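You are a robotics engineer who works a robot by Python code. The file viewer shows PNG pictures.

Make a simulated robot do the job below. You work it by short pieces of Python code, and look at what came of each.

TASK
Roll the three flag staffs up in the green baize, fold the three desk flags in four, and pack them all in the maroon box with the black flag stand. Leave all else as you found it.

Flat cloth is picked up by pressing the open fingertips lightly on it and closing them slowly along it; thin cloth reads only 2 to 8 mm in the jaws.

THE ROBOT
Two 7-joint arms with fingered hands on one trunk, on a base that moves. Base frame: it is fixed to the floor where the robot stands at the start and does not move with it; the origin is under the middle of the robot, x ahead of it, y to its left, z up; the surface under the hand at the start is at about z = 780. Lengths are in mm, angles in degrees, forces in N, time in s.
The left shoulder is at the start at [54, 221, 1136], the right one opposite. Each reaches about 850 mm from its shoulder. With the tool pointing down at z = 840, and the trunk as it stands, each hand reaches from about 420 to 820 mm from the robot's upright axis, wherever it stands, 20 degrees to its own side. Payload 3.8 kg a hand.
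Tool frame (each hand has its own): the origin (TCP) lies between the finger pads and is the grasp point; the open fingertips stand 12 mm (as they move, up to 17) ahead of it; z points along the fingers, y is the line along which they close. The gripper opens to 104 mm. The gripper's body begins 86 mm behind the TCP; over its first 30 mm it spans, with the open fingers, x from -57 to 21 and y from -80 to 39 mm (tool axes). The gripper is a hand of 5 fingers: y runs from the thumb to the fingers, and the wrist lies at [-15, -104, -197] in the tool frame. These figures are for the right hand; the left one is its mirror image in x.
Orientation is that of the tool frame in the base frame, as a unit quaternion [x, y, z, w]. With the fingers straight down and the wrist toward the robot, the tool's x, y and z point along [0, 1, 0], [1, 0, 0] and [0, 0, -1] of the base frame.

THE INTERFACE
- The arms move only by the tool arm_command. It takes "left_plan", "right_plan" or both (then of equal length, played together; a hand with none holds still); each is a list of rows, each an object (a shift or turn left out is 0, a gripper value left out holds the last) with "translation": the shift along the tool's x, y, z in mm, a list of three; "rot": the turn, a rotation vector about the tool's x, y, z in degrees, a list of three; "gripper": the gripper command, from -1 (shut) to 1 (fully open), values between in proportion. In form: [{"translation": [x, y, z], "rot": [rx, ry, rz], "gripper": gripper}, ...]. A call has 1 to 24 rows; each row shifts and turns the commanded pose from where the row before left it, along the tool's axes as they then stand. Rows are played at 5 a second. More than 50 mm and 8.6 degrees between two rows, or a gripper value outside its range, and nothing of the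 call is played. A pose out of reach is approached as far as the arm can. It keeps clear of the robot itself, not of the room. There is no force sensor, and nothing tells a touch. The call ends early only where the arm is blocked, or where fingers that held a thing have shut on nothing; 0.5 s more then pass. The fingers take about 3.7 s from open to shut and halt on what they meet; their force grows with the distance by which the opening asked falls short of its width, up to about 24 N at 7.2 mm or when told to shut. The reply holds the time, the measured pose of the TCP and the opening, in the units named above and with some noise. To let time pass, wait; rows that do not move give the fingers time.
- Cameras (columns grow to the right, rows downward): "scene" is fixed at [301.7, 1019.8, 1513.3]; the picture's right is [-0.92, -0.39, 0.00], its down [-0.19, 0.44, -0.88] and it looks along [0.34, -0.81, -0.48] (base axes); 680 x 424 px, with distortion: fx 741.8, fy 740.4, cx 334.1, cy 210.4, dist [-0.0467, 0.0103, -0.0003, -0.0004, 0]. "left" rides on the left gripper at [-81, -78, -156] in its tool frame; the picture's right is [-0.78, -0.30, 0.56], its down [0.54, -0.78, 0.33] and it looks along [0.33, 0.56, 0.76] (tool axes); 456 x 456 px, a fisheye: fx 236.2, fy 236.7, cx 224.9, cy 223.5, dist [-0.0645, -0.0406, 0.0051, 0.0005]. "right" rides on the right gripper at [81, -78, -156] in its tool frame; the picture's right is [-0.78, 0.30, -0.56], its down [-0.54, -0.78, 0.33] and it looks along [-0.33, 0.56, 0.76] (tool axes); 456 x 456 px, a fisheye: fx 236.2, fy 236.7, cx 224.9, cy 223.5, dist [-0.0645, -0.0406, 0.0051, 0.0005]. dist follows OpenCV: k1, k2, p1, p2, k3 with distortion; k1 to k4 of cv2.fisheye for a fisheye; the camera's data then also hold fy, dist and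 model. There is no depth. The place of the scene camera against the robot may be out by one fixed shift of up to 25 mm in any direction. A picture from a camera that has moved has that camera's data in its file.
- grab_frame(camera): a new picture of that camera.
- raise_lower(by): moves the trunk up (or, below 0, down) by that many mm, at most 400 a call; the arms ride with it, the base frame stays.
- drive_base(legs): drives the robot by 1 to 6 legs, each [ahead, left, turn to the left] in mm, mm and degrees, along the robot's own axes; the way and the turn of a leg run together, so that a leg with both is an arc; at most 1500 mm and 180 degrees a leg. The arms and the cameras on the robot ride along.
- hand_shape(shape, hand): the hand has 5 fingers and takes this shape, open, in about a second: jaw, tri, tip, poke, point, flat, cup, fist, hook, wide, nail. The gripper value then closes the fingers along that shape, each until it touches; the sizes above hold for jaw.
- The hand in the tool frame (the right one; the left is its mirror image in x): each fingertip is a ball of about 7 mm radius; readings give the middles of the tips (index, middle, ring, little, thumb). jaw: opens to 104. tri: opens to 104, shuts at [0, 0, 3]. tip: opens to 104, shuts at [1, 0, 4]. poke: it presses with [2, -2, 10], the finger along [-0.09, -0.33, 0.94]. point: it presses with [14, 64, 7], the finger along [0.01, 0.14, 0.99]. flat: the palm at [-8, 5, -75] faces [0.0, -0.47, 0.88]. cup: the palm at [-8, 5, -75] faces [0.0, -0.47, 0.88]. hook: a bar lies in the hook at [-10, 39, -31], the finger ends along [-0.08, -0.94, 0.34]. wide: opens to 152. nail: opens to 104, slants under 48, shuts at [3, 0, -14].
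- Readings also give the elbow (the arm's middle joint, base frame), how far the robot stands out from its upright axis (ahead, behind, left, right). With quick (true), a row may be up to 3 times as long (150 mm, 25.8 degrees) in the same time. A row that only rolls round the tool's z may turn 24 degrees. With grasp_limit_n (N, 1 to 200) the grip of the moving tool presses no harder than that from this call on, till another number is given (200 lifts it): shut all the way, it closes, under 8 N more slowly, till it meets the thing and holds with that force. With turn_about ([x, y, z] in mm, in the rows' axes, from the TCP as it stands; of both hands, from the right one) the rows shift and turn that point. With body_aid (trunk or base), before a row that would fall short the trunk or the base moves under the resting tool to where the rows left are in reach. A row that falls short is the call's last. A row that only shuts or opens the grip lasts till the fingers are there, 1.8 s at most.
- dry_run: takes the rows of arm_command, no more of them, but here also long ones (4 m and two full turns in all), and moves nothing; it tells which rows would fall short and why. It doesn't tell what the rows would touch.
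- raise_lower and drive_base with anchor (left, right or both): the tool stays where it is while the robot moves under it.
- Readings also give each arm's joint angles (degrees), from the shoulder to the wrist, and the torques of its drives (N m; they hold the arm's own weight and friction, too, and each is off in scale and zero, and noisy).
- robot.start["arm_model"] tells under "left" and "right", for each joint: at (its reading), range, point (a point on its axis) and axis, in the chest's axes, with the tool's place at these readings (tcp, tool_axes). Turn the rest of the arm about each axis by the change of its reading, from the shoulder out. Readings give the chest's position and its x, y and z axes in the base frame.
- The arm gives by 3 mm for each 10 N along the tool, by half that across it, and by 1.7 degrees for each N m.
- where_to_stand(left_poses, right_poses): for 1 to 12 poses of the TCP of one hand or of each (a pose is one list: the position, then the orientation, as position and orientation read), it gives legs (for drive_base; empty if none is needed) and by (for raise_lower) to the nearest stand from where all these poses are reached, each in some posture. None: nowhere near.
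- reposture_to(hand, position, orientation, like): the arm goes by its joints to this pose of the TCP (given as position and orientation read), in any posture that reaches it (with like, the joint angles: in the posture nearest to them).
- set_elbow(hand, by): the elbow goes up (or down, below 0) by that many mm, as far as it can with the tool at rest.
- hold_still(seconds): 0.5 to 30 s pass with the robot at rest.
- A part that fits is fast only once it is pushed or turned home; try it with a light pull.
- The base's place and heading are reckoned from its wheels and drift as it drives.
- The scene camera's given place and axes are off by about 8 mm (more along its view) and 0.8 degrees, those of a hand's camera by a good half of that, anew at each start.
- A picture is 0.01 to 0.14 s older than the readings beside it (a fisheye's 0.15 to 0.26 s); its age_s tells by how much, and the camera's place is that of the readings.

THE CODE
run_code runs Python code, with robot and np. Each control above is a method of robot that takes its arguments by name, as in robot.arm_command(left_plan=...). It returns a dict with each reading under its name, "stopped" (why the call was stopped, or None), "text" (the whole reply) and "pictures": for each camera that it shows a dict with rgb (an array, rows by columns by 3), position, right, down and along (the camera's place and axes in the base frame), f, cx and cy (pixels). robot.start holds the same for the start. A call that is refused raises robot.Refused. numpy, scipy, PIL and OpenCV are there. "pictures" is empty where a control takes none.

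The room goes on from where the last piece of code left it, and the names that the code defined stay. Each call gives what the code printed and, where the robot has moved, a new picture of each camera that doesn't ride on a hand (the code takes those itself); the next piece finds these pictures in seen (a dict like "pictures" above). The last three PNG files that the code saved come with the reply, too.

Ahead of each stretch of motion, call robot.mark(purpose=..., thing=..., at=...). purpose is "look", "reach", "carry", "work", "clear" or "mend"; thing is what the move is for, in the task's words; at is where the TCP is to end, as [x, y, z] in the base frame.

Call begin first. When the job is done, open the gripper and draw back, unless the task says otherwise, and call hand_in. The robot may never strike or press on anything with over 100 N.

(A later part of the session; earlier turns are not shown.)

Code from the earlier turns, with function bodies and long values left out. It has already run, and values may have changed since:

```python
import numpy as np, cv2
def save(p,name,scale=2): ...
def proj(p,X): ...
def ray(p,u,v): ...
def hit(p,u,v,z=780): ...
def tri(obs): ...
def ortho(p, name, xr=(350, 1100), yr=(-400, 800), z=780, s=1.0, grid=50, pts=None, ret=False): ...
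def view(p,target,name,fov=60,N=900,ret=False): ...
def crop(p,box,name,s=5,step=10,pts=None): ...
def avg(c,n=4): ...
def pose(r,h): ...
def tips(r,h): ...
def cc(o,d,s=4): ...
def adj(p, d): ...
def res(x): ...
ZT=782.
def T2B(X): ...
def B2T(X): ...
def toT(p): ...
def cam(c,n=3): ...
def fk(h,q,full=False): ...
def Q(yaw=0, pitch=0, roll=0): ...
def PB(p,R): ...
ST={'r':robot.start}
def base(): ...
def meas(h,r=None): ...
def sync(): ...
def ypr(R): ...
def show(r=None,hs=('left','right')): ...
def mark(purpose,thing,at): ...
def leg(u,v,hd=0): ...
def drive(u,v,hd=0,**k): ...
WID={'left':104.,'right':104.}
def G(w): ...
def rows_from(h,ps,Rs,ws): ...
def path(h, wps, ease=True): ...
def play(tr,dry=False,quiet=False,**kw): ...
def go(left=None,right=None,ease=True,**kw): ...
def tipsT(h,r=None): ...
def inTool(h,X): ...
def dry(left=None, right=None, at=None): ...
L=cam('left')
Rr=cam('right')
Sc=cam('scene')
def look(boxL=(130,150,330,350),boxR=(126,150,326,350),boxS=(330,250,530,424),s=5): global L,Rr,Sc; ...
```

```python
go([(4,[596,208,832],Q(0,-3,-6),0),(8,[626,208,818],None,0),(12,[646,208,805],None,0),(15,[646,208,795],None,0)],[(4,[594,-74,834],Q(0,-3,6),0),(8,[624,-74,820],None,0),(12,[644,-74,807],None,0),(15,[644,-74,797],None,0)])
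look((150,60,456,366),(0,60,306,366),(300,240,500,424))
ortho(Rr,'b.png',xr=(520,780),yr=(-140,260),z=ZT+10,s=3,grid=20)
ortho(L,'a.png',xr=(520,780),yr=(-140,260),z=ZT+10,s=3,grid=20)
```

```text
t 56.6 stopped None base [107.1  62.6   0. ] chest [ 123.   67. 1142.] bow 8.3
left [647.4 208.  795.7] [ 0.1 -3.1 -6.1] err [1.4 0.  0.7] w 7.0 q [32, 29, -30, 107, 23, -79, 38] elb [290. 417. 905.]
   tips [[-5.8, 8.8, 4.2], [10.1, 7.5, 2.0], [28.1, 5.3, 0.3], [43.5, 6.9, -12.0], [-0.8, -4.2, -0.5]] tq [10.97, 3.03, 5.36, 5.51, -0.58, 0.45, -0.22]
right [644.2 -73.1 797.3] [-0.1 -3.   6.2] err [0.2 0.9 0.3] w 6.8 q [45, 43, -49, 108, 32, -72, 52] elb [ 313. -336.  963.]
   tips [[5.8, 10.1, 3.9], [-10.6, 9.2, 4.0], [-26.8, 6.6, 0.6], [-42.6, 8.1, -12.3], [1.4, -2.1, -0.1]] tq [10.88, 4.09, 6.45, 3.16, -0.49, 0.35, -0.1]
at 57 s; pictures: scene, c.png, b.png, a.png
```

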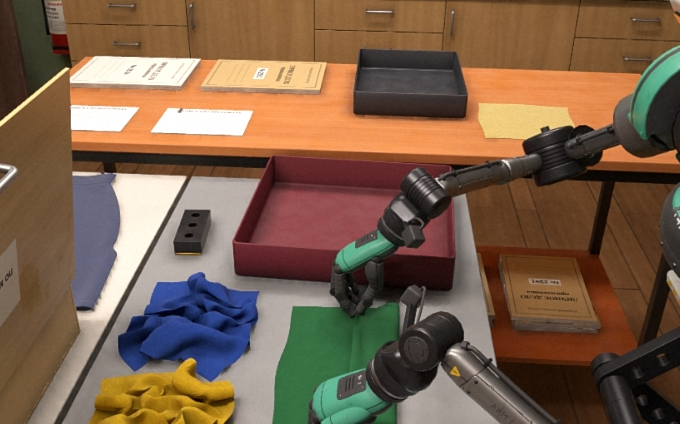

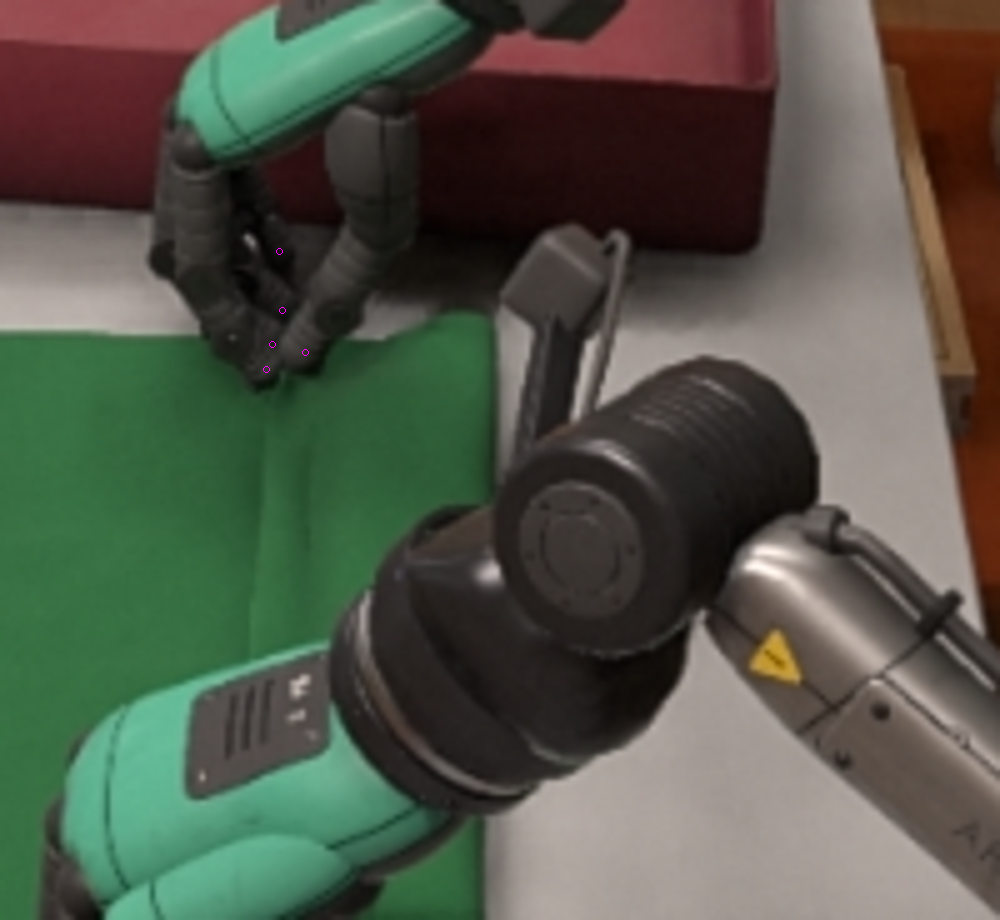

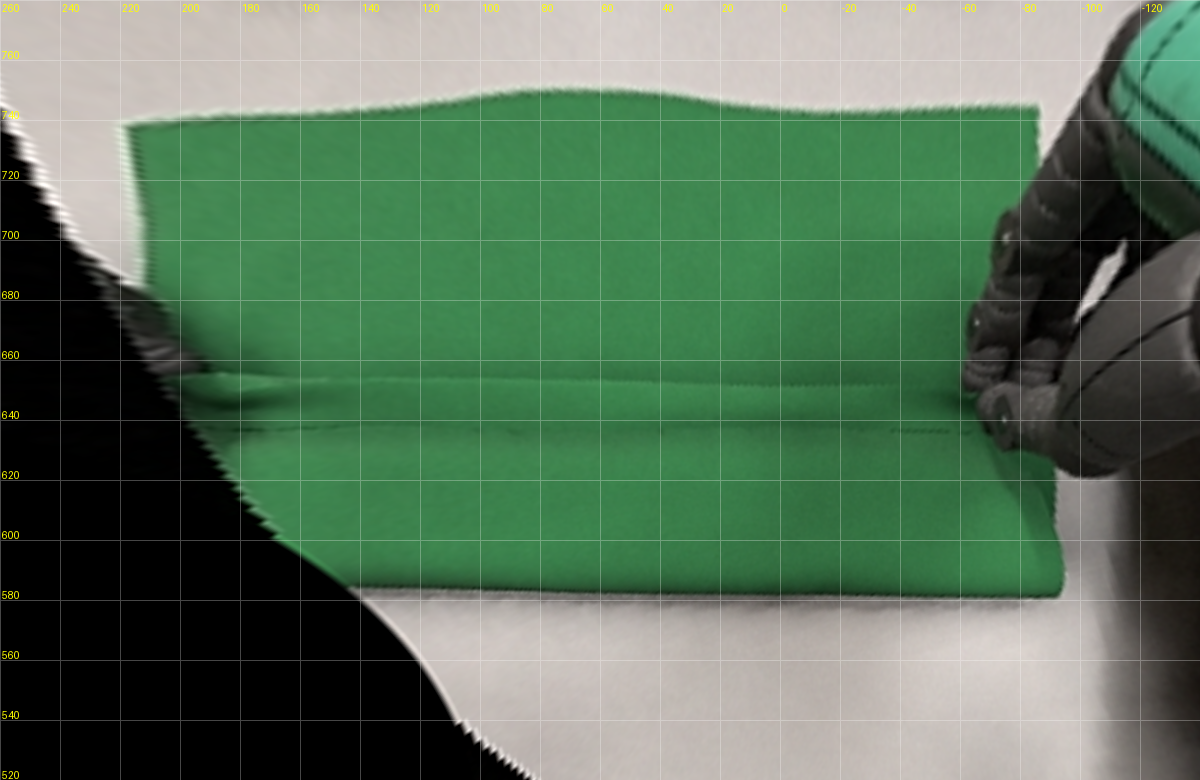

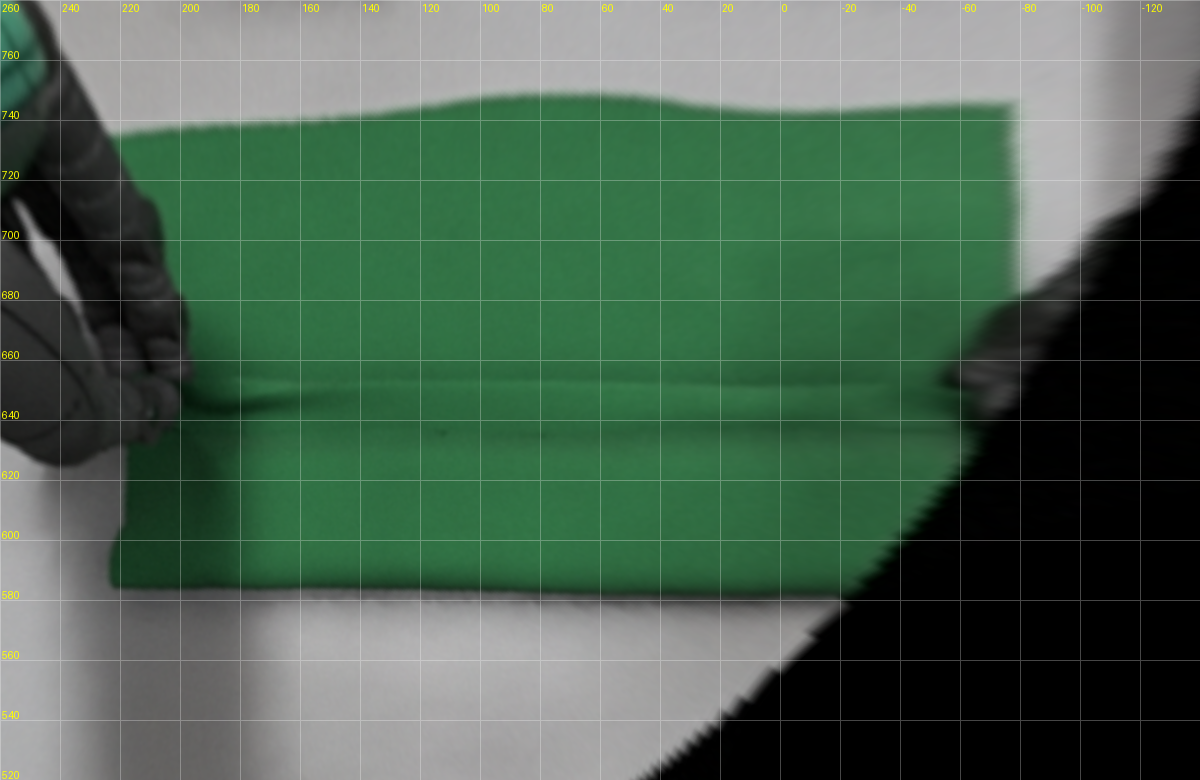

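```python
mark('work','green baize',[605,209,794])
go([(2,[640,209,794.5],Q(0,3,-6),0),(7,[618,210,794.5],Q(0,7,-6),0)],[(2,[638,-75,797],Q(0,3,6),0),(7,[616,-76,797],Q(0,7,6),0)])
def look2(xr=(520,780),z=ZT+10,yr=(-140,260),boxS=(300,240,500,424),s=3):
    global L,Rr,Sc
    L=cam('left');Rr=cam('right');Sc=cam('scene')
    a=np.vstack([ortho(p,None,xr=xr,yr=yr,z=z,s=s,ret=True) for p in (L,Rr)])
    ortho(L,'a.png',xr=xr,yr=yr,z=z,s=s,grid=20);ortho(Rr,'b.png',xr=xr,yr=yr,z=z,s=s,grid=20)
    crop(Sc,boxS,'c.png',s=5,step=0)
look2()
```

```text
t 58.5 stopped None base [107.1  62.6   0. ] chest [ 123.   67. 1143.] bow 8.3
left [619.6 210.3 794.9] [-0.  7. -6.] err [1.6 0.3 0.4] w 7.0 q [21, 35, -30, 118, 14, -70, 44] elb [241. 444. 901.]
   tips [[-5.8, 8.8, 4.2], [10.1, 7.5, 2.0], [28.1, 5.3, 0.3], [43.5, 6.9, -12.0], [-0.8, -4.2, -0.5]] tq [9.17, 4.05, 5.8, 5.0, -0.76, 0.14, -0.36]
right [615.9 -74.6 797.3] [-0.1  7.   6. ] err [-0.1  1.4  0.3] w 5.9 q [37, 50, -50, 119, 19, -66, 62] elb [ 277. -362.  964.]
   tips [[7.0, 10.0, 4.0], [-10.6, 9.2, 4.0], [-26.8, 6.6, 0.6], [-42.6, 8.1, -12.3], [1.4, -2.1, -0.1]] tq [9.04, 5.35, 7.02, 2.98, -0.73, 0.12, -0.14]
at 59 s; pictures: scene, a.png, b.png, c.png
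```

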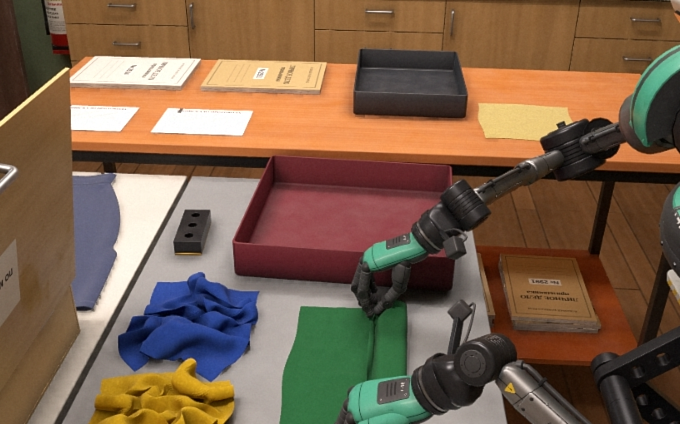

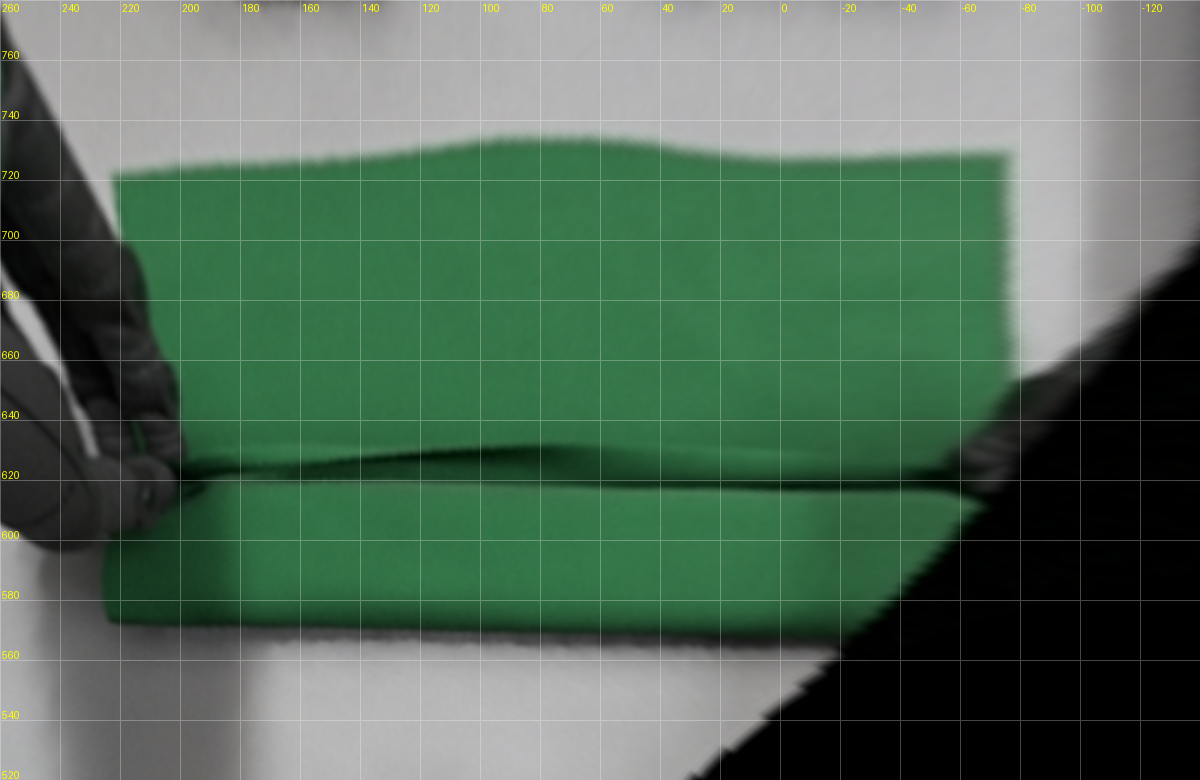

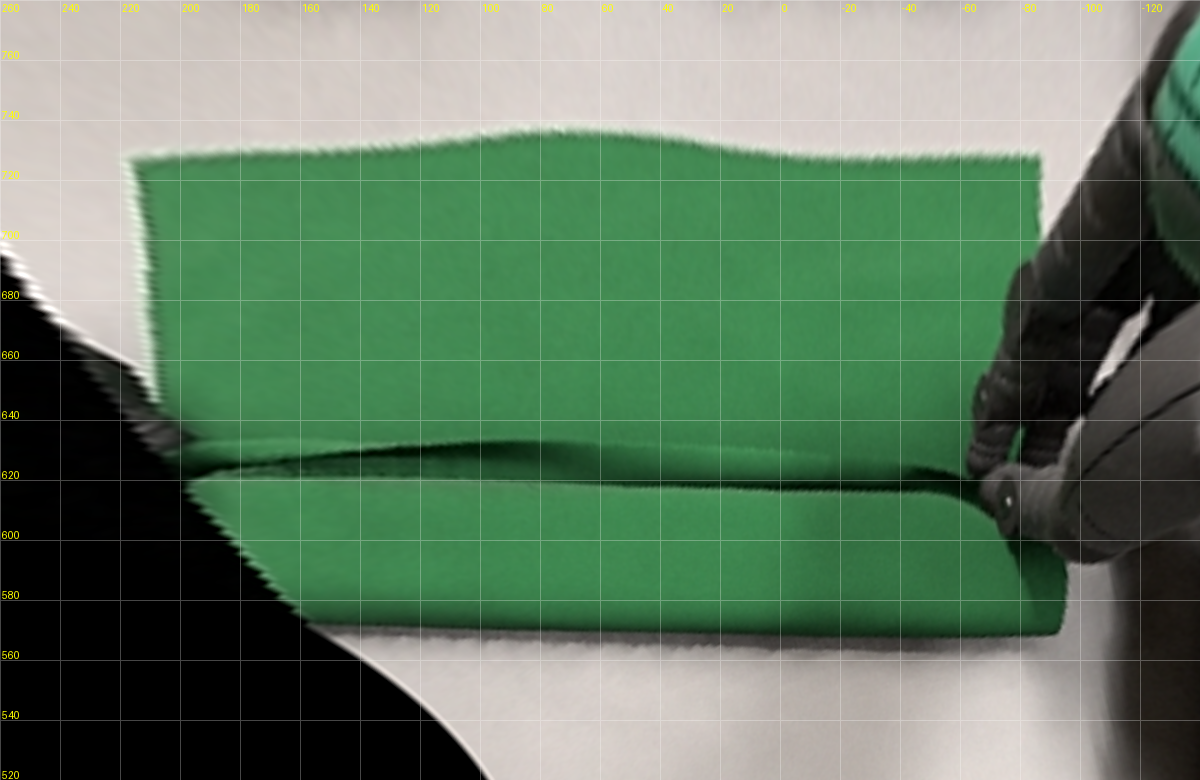

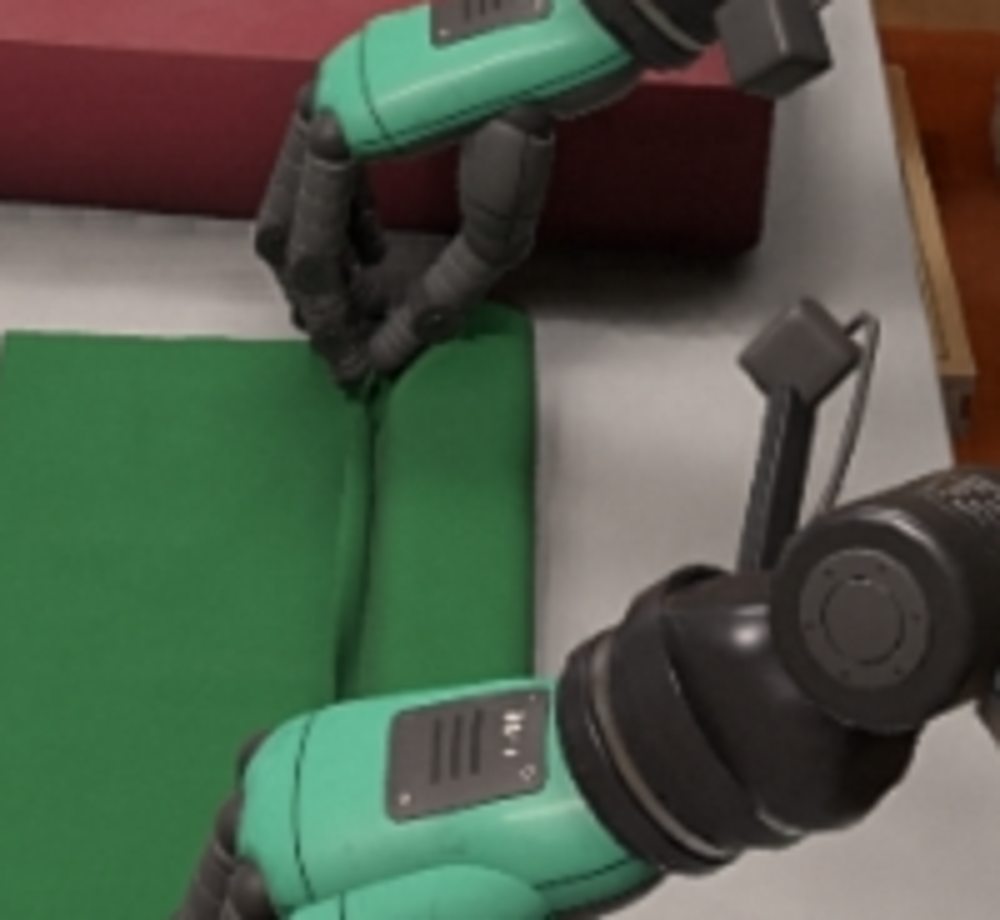

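```python
mark('clear','green baize',[540,165,850])
WID['left']=WID['right']=12
go([(1,[619,210,796],None,16),(3,[620,213,802],None,22),(6,[606,212,835],Q(-3,11,-4),30),(12,[520,168,860],Q(-14,26,0),45)],[(1,[617,-76,798.5],None,16),(3,[618,-79,804],None,22),(6,[604,-78,837],Q(3,11,4),30),(12,[520,-32,860],Q(14,26,0),45)])
look2()
```

```text
t 61.5 stopped None base [107.2  62.6   0. ] chest [ 123.   67. 1142.] bow 8.3
left [530.  172.2 858.2] [-12.9  24.7  -0.8] err [10.   4.2 -1.8] w 43.8 q [3, 45, -31, 144, -7, -61, 48] elb [167. 484. 919.]
   tips [[-6.2, 29.5, 4.1], [10.5, 30.3, 4.9], [27.7, 29.9, -0.6], [41.9, 32.6, -12.2], [0.2, -30.2, 2.7]] tq [4.7, 3.44, 4.22, 5.89, -0.6, 0.58, -0.24]
right [527.7 -35.3 858.1] [13.3 24.9  0.4] err [ 7.7 -3.3 -1.9] w 44.9 q [26, 60, -54, 144, -8, -64, 68] elb [ 227. -394.  980.]
   tips [[5.8, 30.4, 4.2], [-11.1, 30.3, 3.8], [-27.8, 30.2, -0.2], [-42.8, 31.2, -12.2], [0.3, -30.8, 2.5]] tq [5.67, 4.87, 4.95, 4.63, -0.9, 0.44, -0.06]
at 62 s; pictures: scene, a.png, b.png, c.png
```

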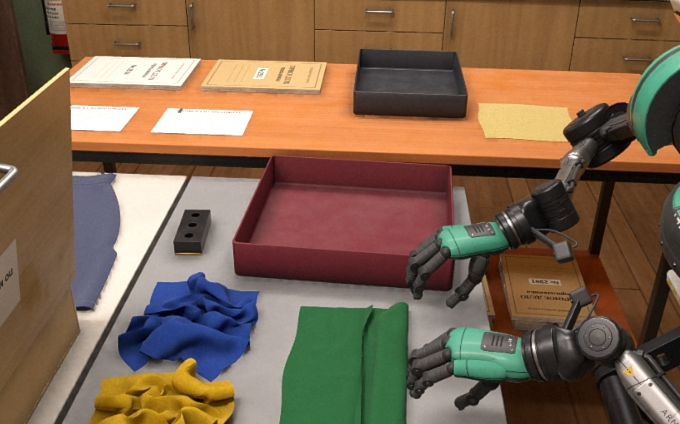

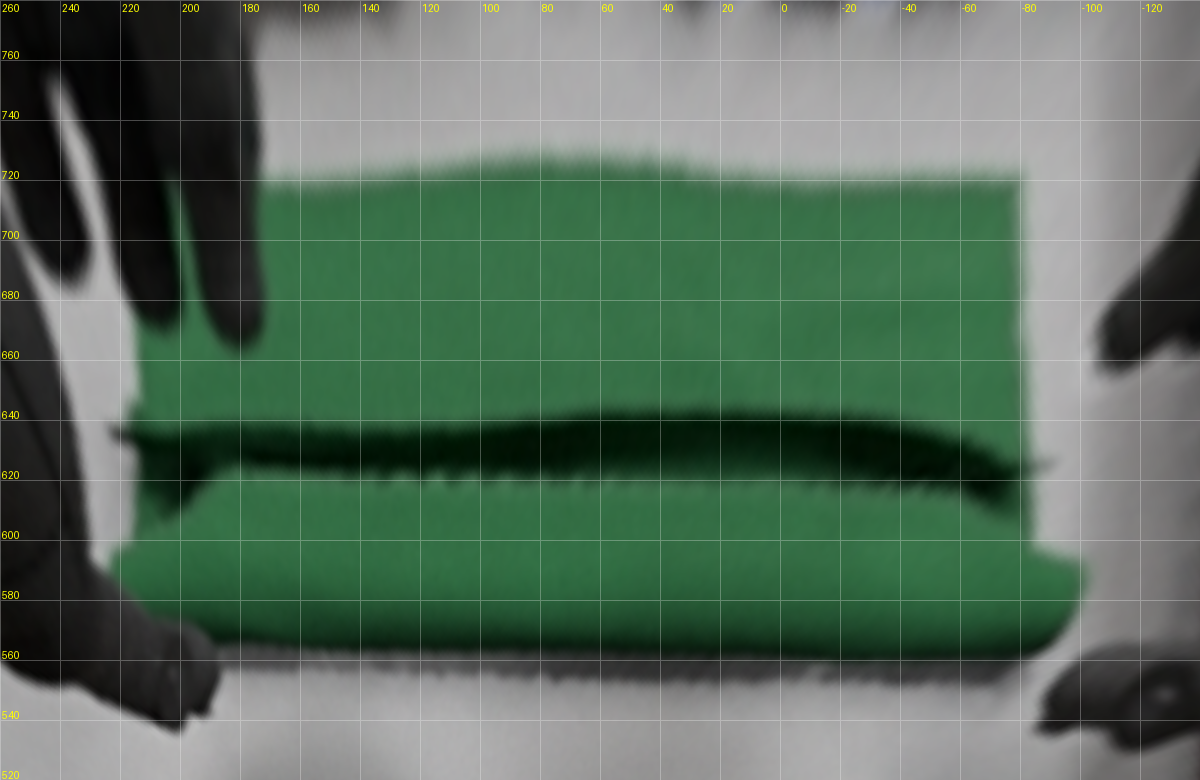

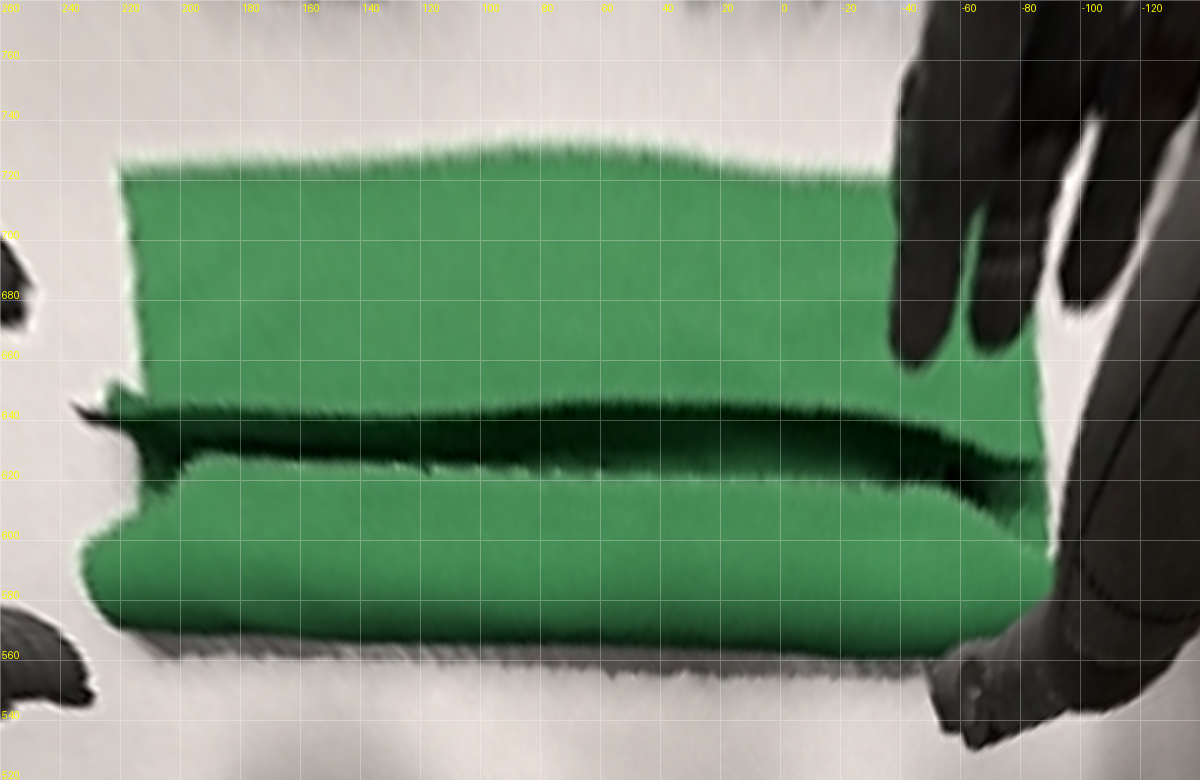

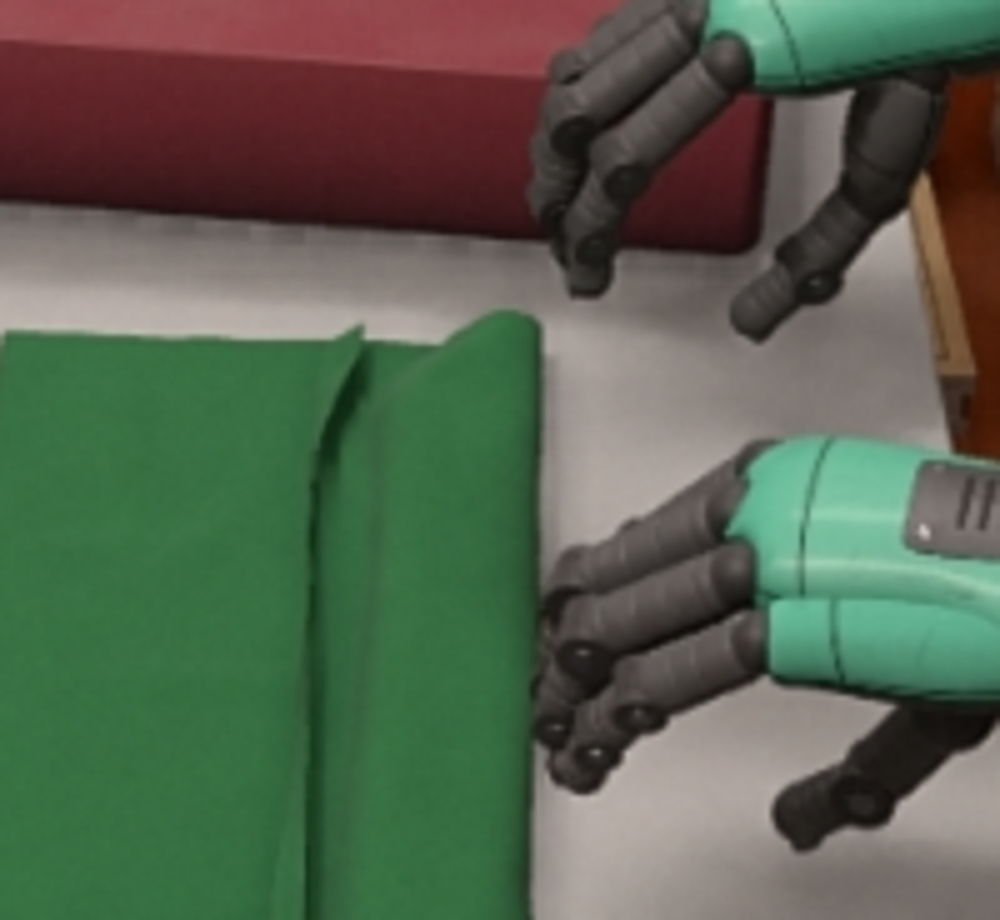

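```python
z=[{'translation':[0,0,0]}]
print(robot.dry_run(left_plan=z,right_plan=z)['text']);print(tips(ST['r'],'left').round(0),tips(ST['r'],'right').round(0))
mark('reach','green baize',[530,172,858])
def shape(s,h):
    r=robot.hand_shape(shape=s,hand=h);ST['r']=r;WID[h]=None if s=='flat' else 104.;return r
try:
    r=robot.hand_shape(shape='flat',hand='both');ST['r']=r
except robot.Refused as e:
    print(e);shape('flat','left');r=shape('flat','right')
show();print(r['text'][:700])
look((0,0,456,456),(0,0,456,456),(330,180,680,424))
```

```text
every row is in reach
left fingertips at the last pose, as now bent (base frame): [[473.0, 333.0, 867.0], [472.0, 350.0, 867.0], [469.0, 367.0, 871.0], [464.0, 381.0, 883.0], [419.0, 334.0, 843.0]]
right fingertips at the last pose, as now bent (base frame): [[531.0, 160.0, 867.0], [540.0, 146.0, 867.0], [548.0, 130.0, 871.0], [553.0, 116.0, 882.0], [487.0, 125.0, 842.0]]
[[473. 333. 867.]
 [473. 350. 866.]
 [468. 367. 871.]
 [465. 381. 882.]
 [418. 334. 843.]] [[532. 160. 867.]
 [541. 146. 867.]
 [548. 130. 871.]
 [553. 116. 882.]
 [487. 125. 843.]]
no such shape or hand
t 63.3 stopped None base [107.1  62.6   0. ] chest [ 123.   67. 1142.] bow 8.3
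left [530.2 172.3 858.2] [-12.9  24.7  -0.8] err [10.2  4.3 -1.8] w 95.9 q [3, 45, -31, 144, -7, -61, 48] elb [168. 484. 919.]
   tips [[-11.8, 96.8, -25.1], [10.9, 105.6, -18.5], [33.9, 97.8, -23.6], [54.6, 75.1, -36.6], [-39.6, 56.7, -47.3]] tq [4.47, 3.92, 4.37, 6.44, -0.7, 0.7, -0.2]
right [527.6 -35.4 858. ] [13.3 24.9  0.4] err [ 7.6 -3.4 -2. ] w 95.9 q [26, 60, -54, 144, -8, -64, 68] elb [ 228. -394.  980.]
   tips [[11.2, 92.5, -21.3], [-11.2, 104.2, -17.1], [-31.8, 89.7, -16.7], [-54.0, 72.5, -32.0], [47.0, 53.0, -44.9]] tq [5.87, 4.73, 5.06, 4.51, -0.96, 0.52, -0.04]
time_s: 63.3
left_position: [444.6, 336.3, 858.2]
left_orientation: [0.653, 0.726, 0.155, 0.148]
left_width: 95.9
left_shape: flat
left_fingertips: [[-11.8, 96.8, -25.1], [10.9, 105.6, -18.5], [33.9, 97.8, -23.6], [54.6, 75.1, -36.6], [-39.6, 56.7, -47.3]]
left_joint angles: [3.2, 45.2, -31.2, 143.8, -6.9, -61.4, 47.7]
left_joint torques: [4.47, 3.92, 4.37, 6.44, -0.7, 0.7, -0.2]
left_elbow: [0.0, 512.0, 919.2]
right_position: [510.1, 139.2, 858.0]
right_orientation: [0.47, 0.856, 0.191, 0.101]
right_width: 95.9
right_shape: flat
right_fingertips: [[11.2, 92.5, -21.3], [-11.2, 104.2, -17.1], [-31.8, 89.7, -16.7], [-54.0, 72.5, -32.0], [47.0, 53.0, -44.9]]
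right_joint angles: [26.1, 59.5, -54
at 63 s; pictures: scene, a.png, b.png, c.png
```

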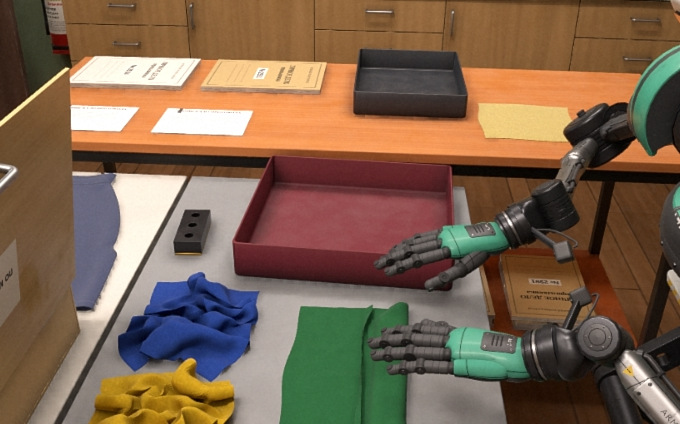

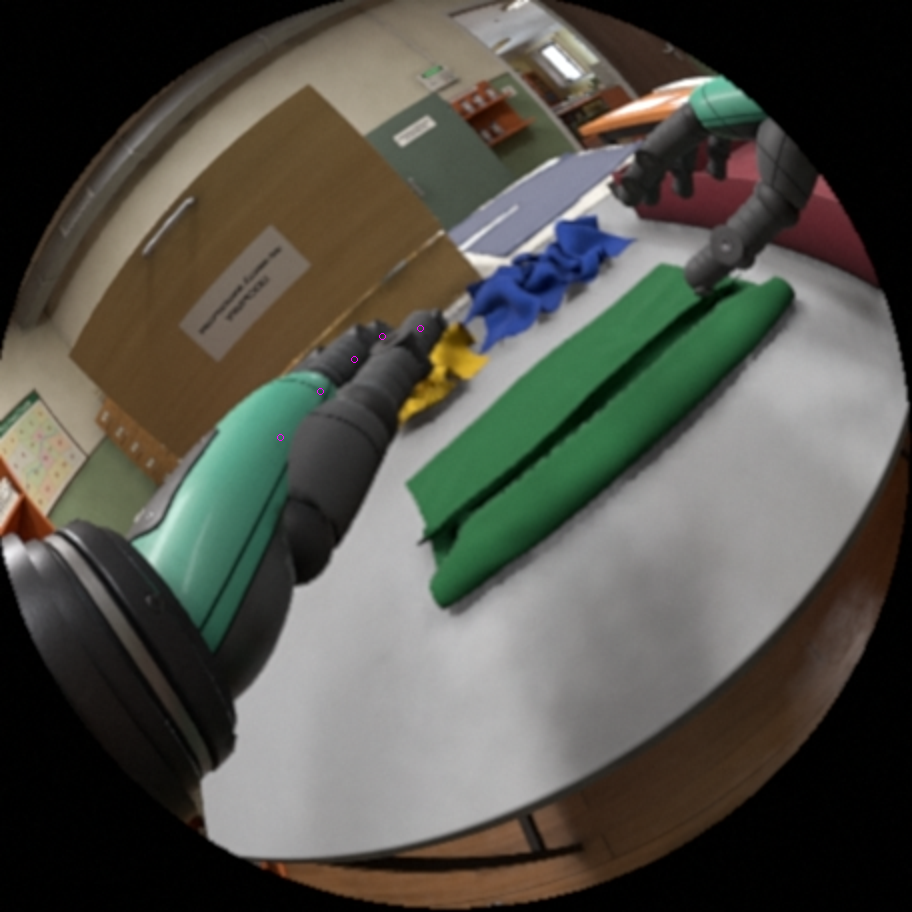

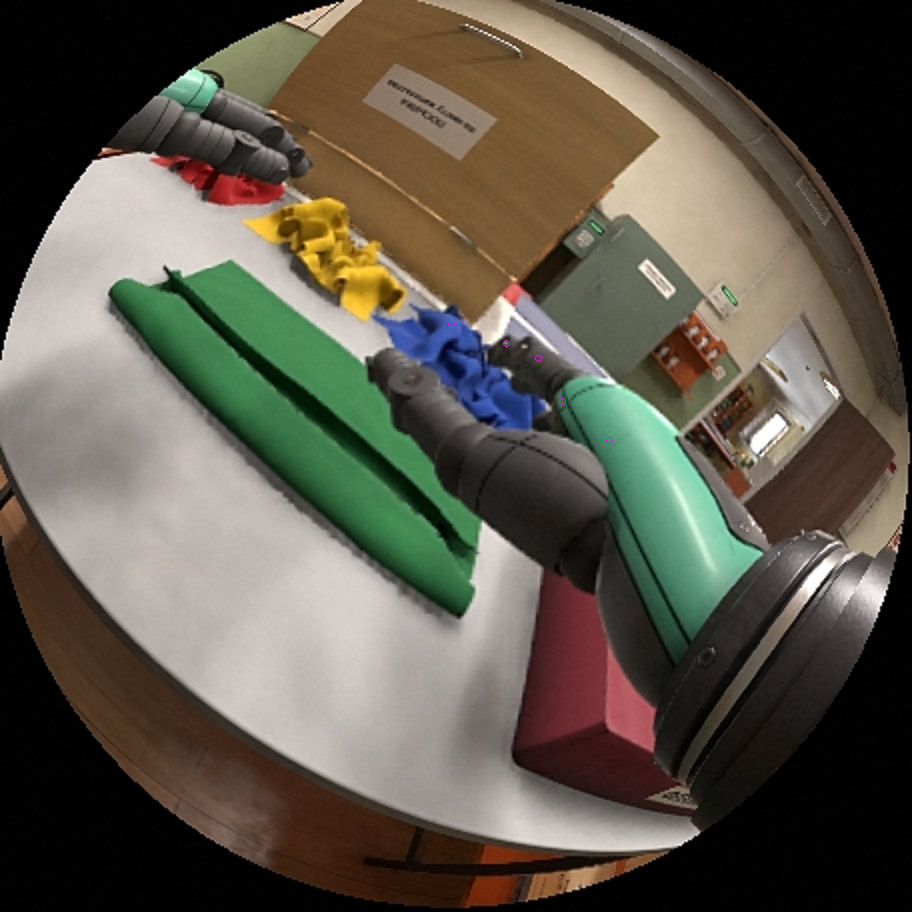

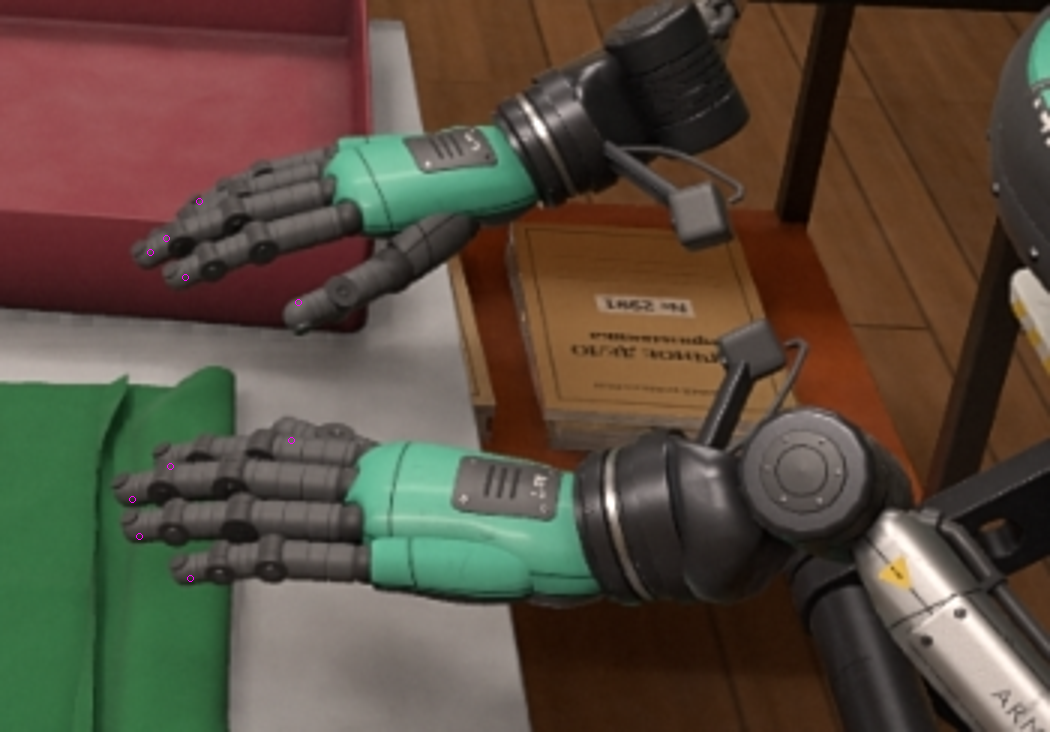

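```python
sync();WID['left']=WID['right']=104.
print(robot.dry_run(left_plan=z,right_plan=z)['text'])
print(tips(ST['r'],'right').round(0))
MID={'left':np.array([10.9,105.6,-18.5]),'right':np.array([-10.9,105.6,-18.5])}
def at(h,tip,R,pt=None): return np.array(tip,float)-R.apply(MID[h] if pt is None else pt)
Rp=Q(-5,-30,0);Rq=Q(8,18,0)
print(at('left',[645,95,792],Rp),at('right',[585,45,808],Rq))
dry([(at('left',[640,110,850],Rp),Rp),(at('left',[645,95,792],Rp),Rp)],[(at('right',[600,40,850],Rq),Rq),(at('right',[590,45,808],Rq),Rq)])
look((0,0,456,456),(0,0,456,456),(330,180,680,424))
```

```text
every row is in reach
left fingertips at the last pose, as now bent (base frame): [[522.0, 333.0, 922.0], [531.0, 357.0, 920.0], [520.0, 378.0, 921.0], [491.0, 397.0, 923.0], [480.0, 302.0, 926.0]]
right fingertips at the last pose, as now bent (base frame): [[568.0, 189.0, 916.0], [590.0, 177.0, 917.0], [591.0, 153.0, 912.0], [583.0, 121.0, 917.0], [510.0, 193.0, 922.0]]
[[567. 189. 916.]
 [590. 176. 917.]
 [590. 152. 911.]
 [583. 121. 917.]
 [510. 194. 921.]]
[543.73092235  92.91826003 828.77853003] [489.69001695  42.61217597 757.77325984]
every row is in reach
--
at 63 s; pictures: scene, a.png, b.png, c.png
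```

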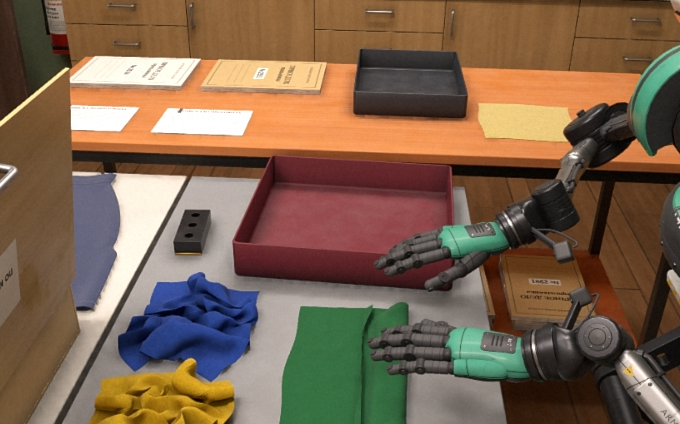

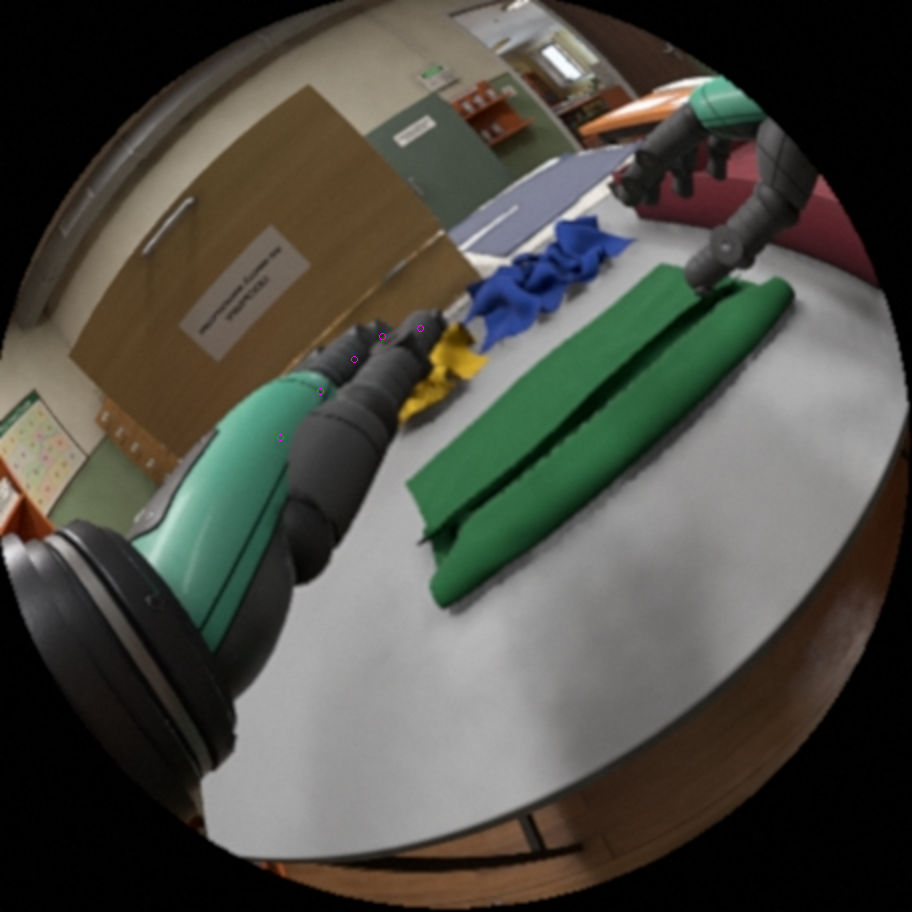

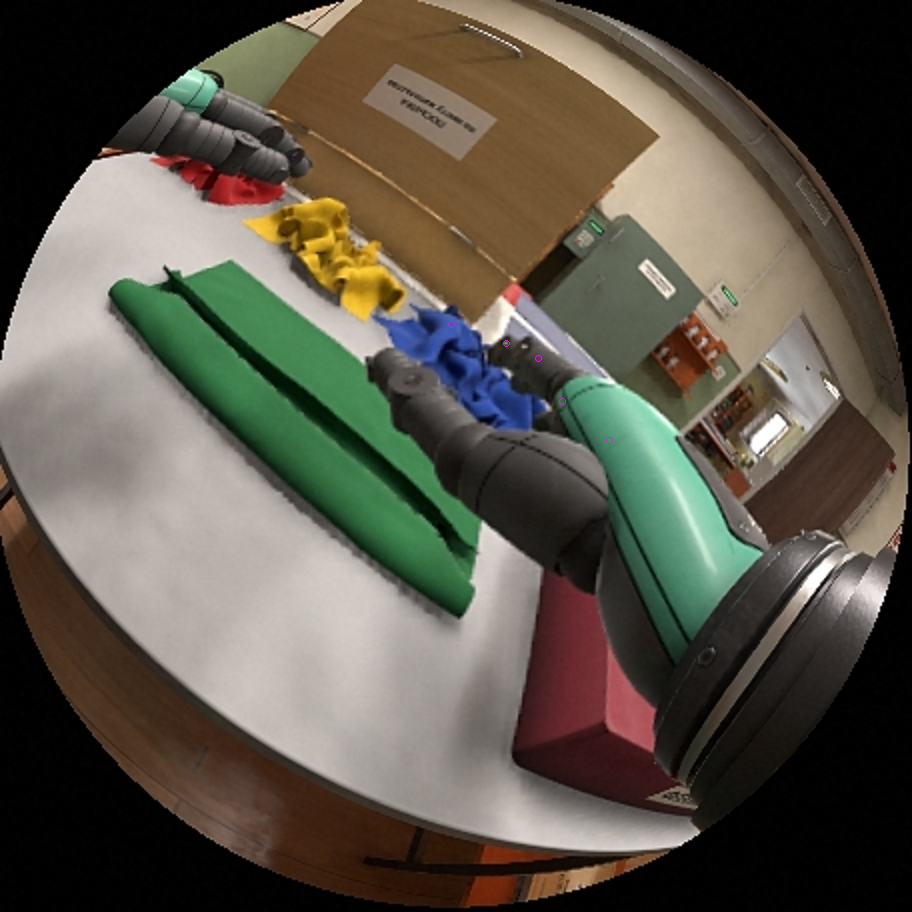

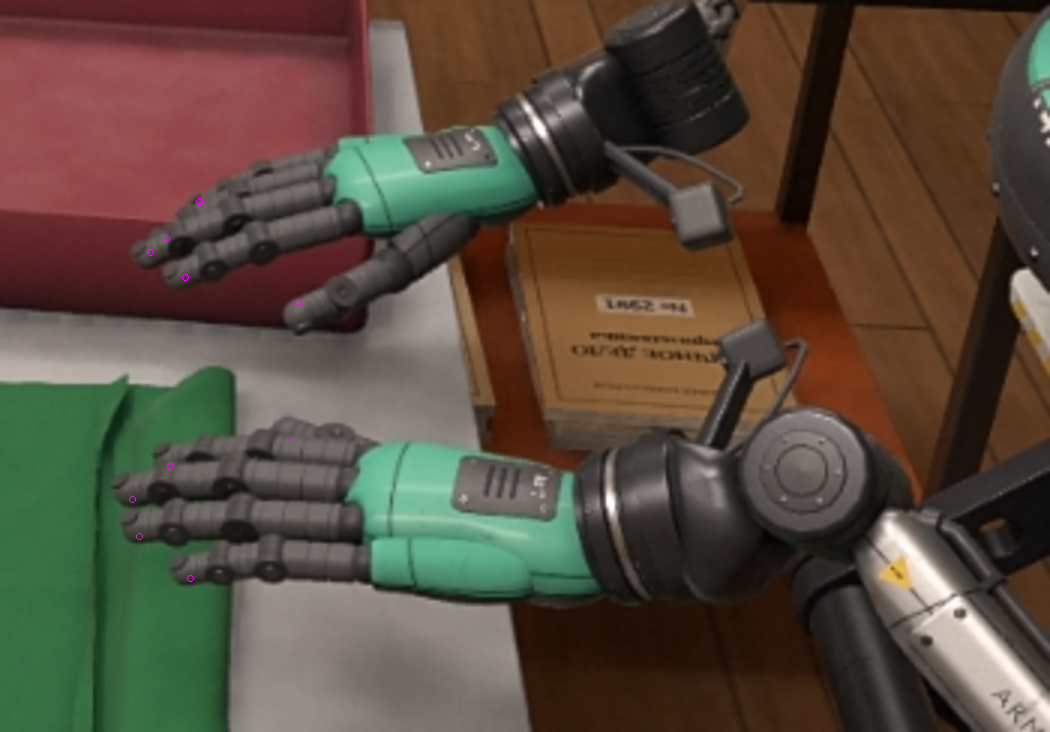

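```python
def enh(p,ch=1,lo=70,hi=135):
    q=dict(p);g=p['rgb'][...,ch].astype(np.float32);q['rgb']=np.repeat(np.clip((g-lo)/(hi-lo)*255,0,255).astype(np.uint8)[...,None],3,2);return q
Sc=cam('scene',8);print(Sc['position'])
ortho(enh(Sc),'a.png',xr=(540,760),yr=(-140,200),z=ZT+8,s=4,grid=10)
```

```text
[ 617.861983    886.75894392 1513.63618995]
at 63 s; pictures: a.png
```

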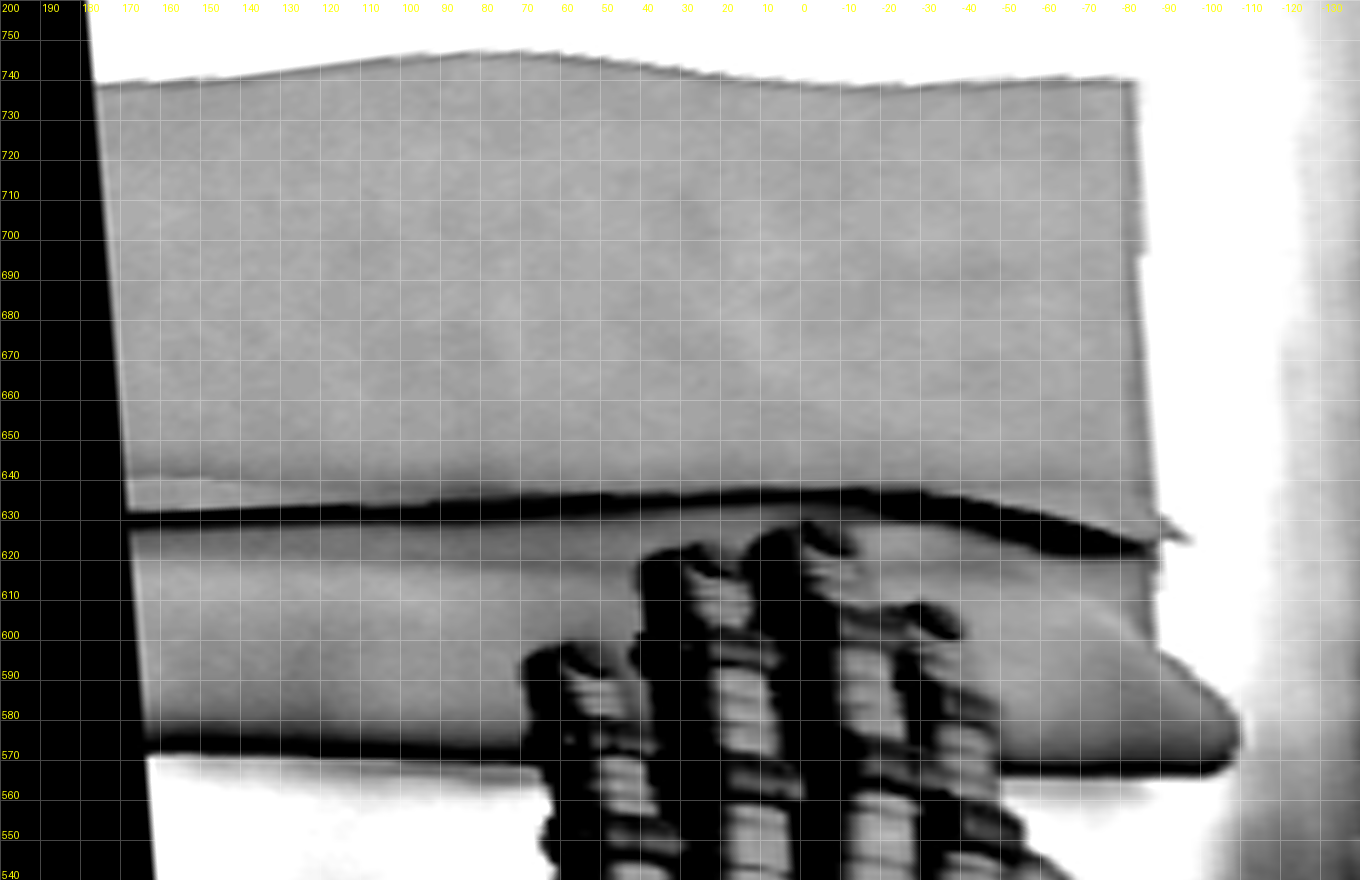

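```python
Rp=Q(-8,-38,0);Rq=Q(6,19,0)
def tw(h,lst): return [(k,at(h,p,R),R,104) for k,p,R in lst]
lw=tw('left',[(5,[624,135,870],Q(-10,-8,0)),(10,[629,106,822],Rp),(13,[630,105,797],Rp),(17,[649,105,790],Rp)])
rw=tw('right',[(5,[605,-15,880],Q(10,21,0)),(13,[599,12,825],Rq),(17,[599,12,809],Rq)])
def handpts(h,p,R,tipsl):
    s=1 if h=='right' else -1
    roots=np.array([[8*s,22,-72],[-10*s,24,-70],[-27*s,20,-72],[-44*s,12,-78],[15*s,-30,-100]])
    pts=[a+(b-a)*t for a,b in zip(roots,np.array(tipsl)) for t in np.linspace(0,1,6)]
    rad=[10]*len(pts)
    pts+=[[81*s,-78,-156],[88*s,-88,-170],[50*s,-75,-160],[-15*s,-104,-197],[-15*s,-65,-150],[-15*s,-20,-105]];rad+=[22,22,12,50,48,40]
    return p+R.apply(np.array(pts)),np.array(rad)
FL=np.array(ST['r']['left_fingertips']);FR=FL*[-1,1,1]
def gap(tl,tr,a=FL,b=FR):
    n=max(len(tl[0]),len(tr[0]));o=[]
    for i in range(n):
        i1=min(i,len(tl[0])-1);i2=min(i,len(tr[0])-1)
        A,ra=handpts('left',tl[0][i1],tl[1][i1],a);B,rb=handpts('right',tr[0][i2],tr[1][i2],b)
        o.append((np.linalg.norm(A[:,None]-B[None],axis=2)-ra[:,None]-rb[None]).min())
    return np.round(o)
print(gap(path('left',lw),path('right',rw+tw('right',[(25,[645,12,805],Rq)]))))
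go(lw,rw,dry=True)
```

```text
[56. 49. 52. 63. 56. 50. 46. 38. 30. 26. 23. 19. 16. 19. 24. 29. 33. 31.
 28. 25. 23. 22. 22. 22. 21.]
every row is in reach
left fingertips at the last pose, as now bent (base frame): [[580.0, 289.0, 801.0], [579.0, 312.0, 790.0], [572.0, 333.0, 799.0], [558.0, 353.0, 824.0], [568.0, 259.0, 843.0]]
right fingertips at the last pose, as now bent (base frame): [[541.0, 222.0, 807.0], [561.0, 207.0, 807.0], [559.0, 183.0, 803.0], [548.0, 153.0, 811.0], [485.0, 235.0, 818.0]]
at 63 s; pictures: scene
```

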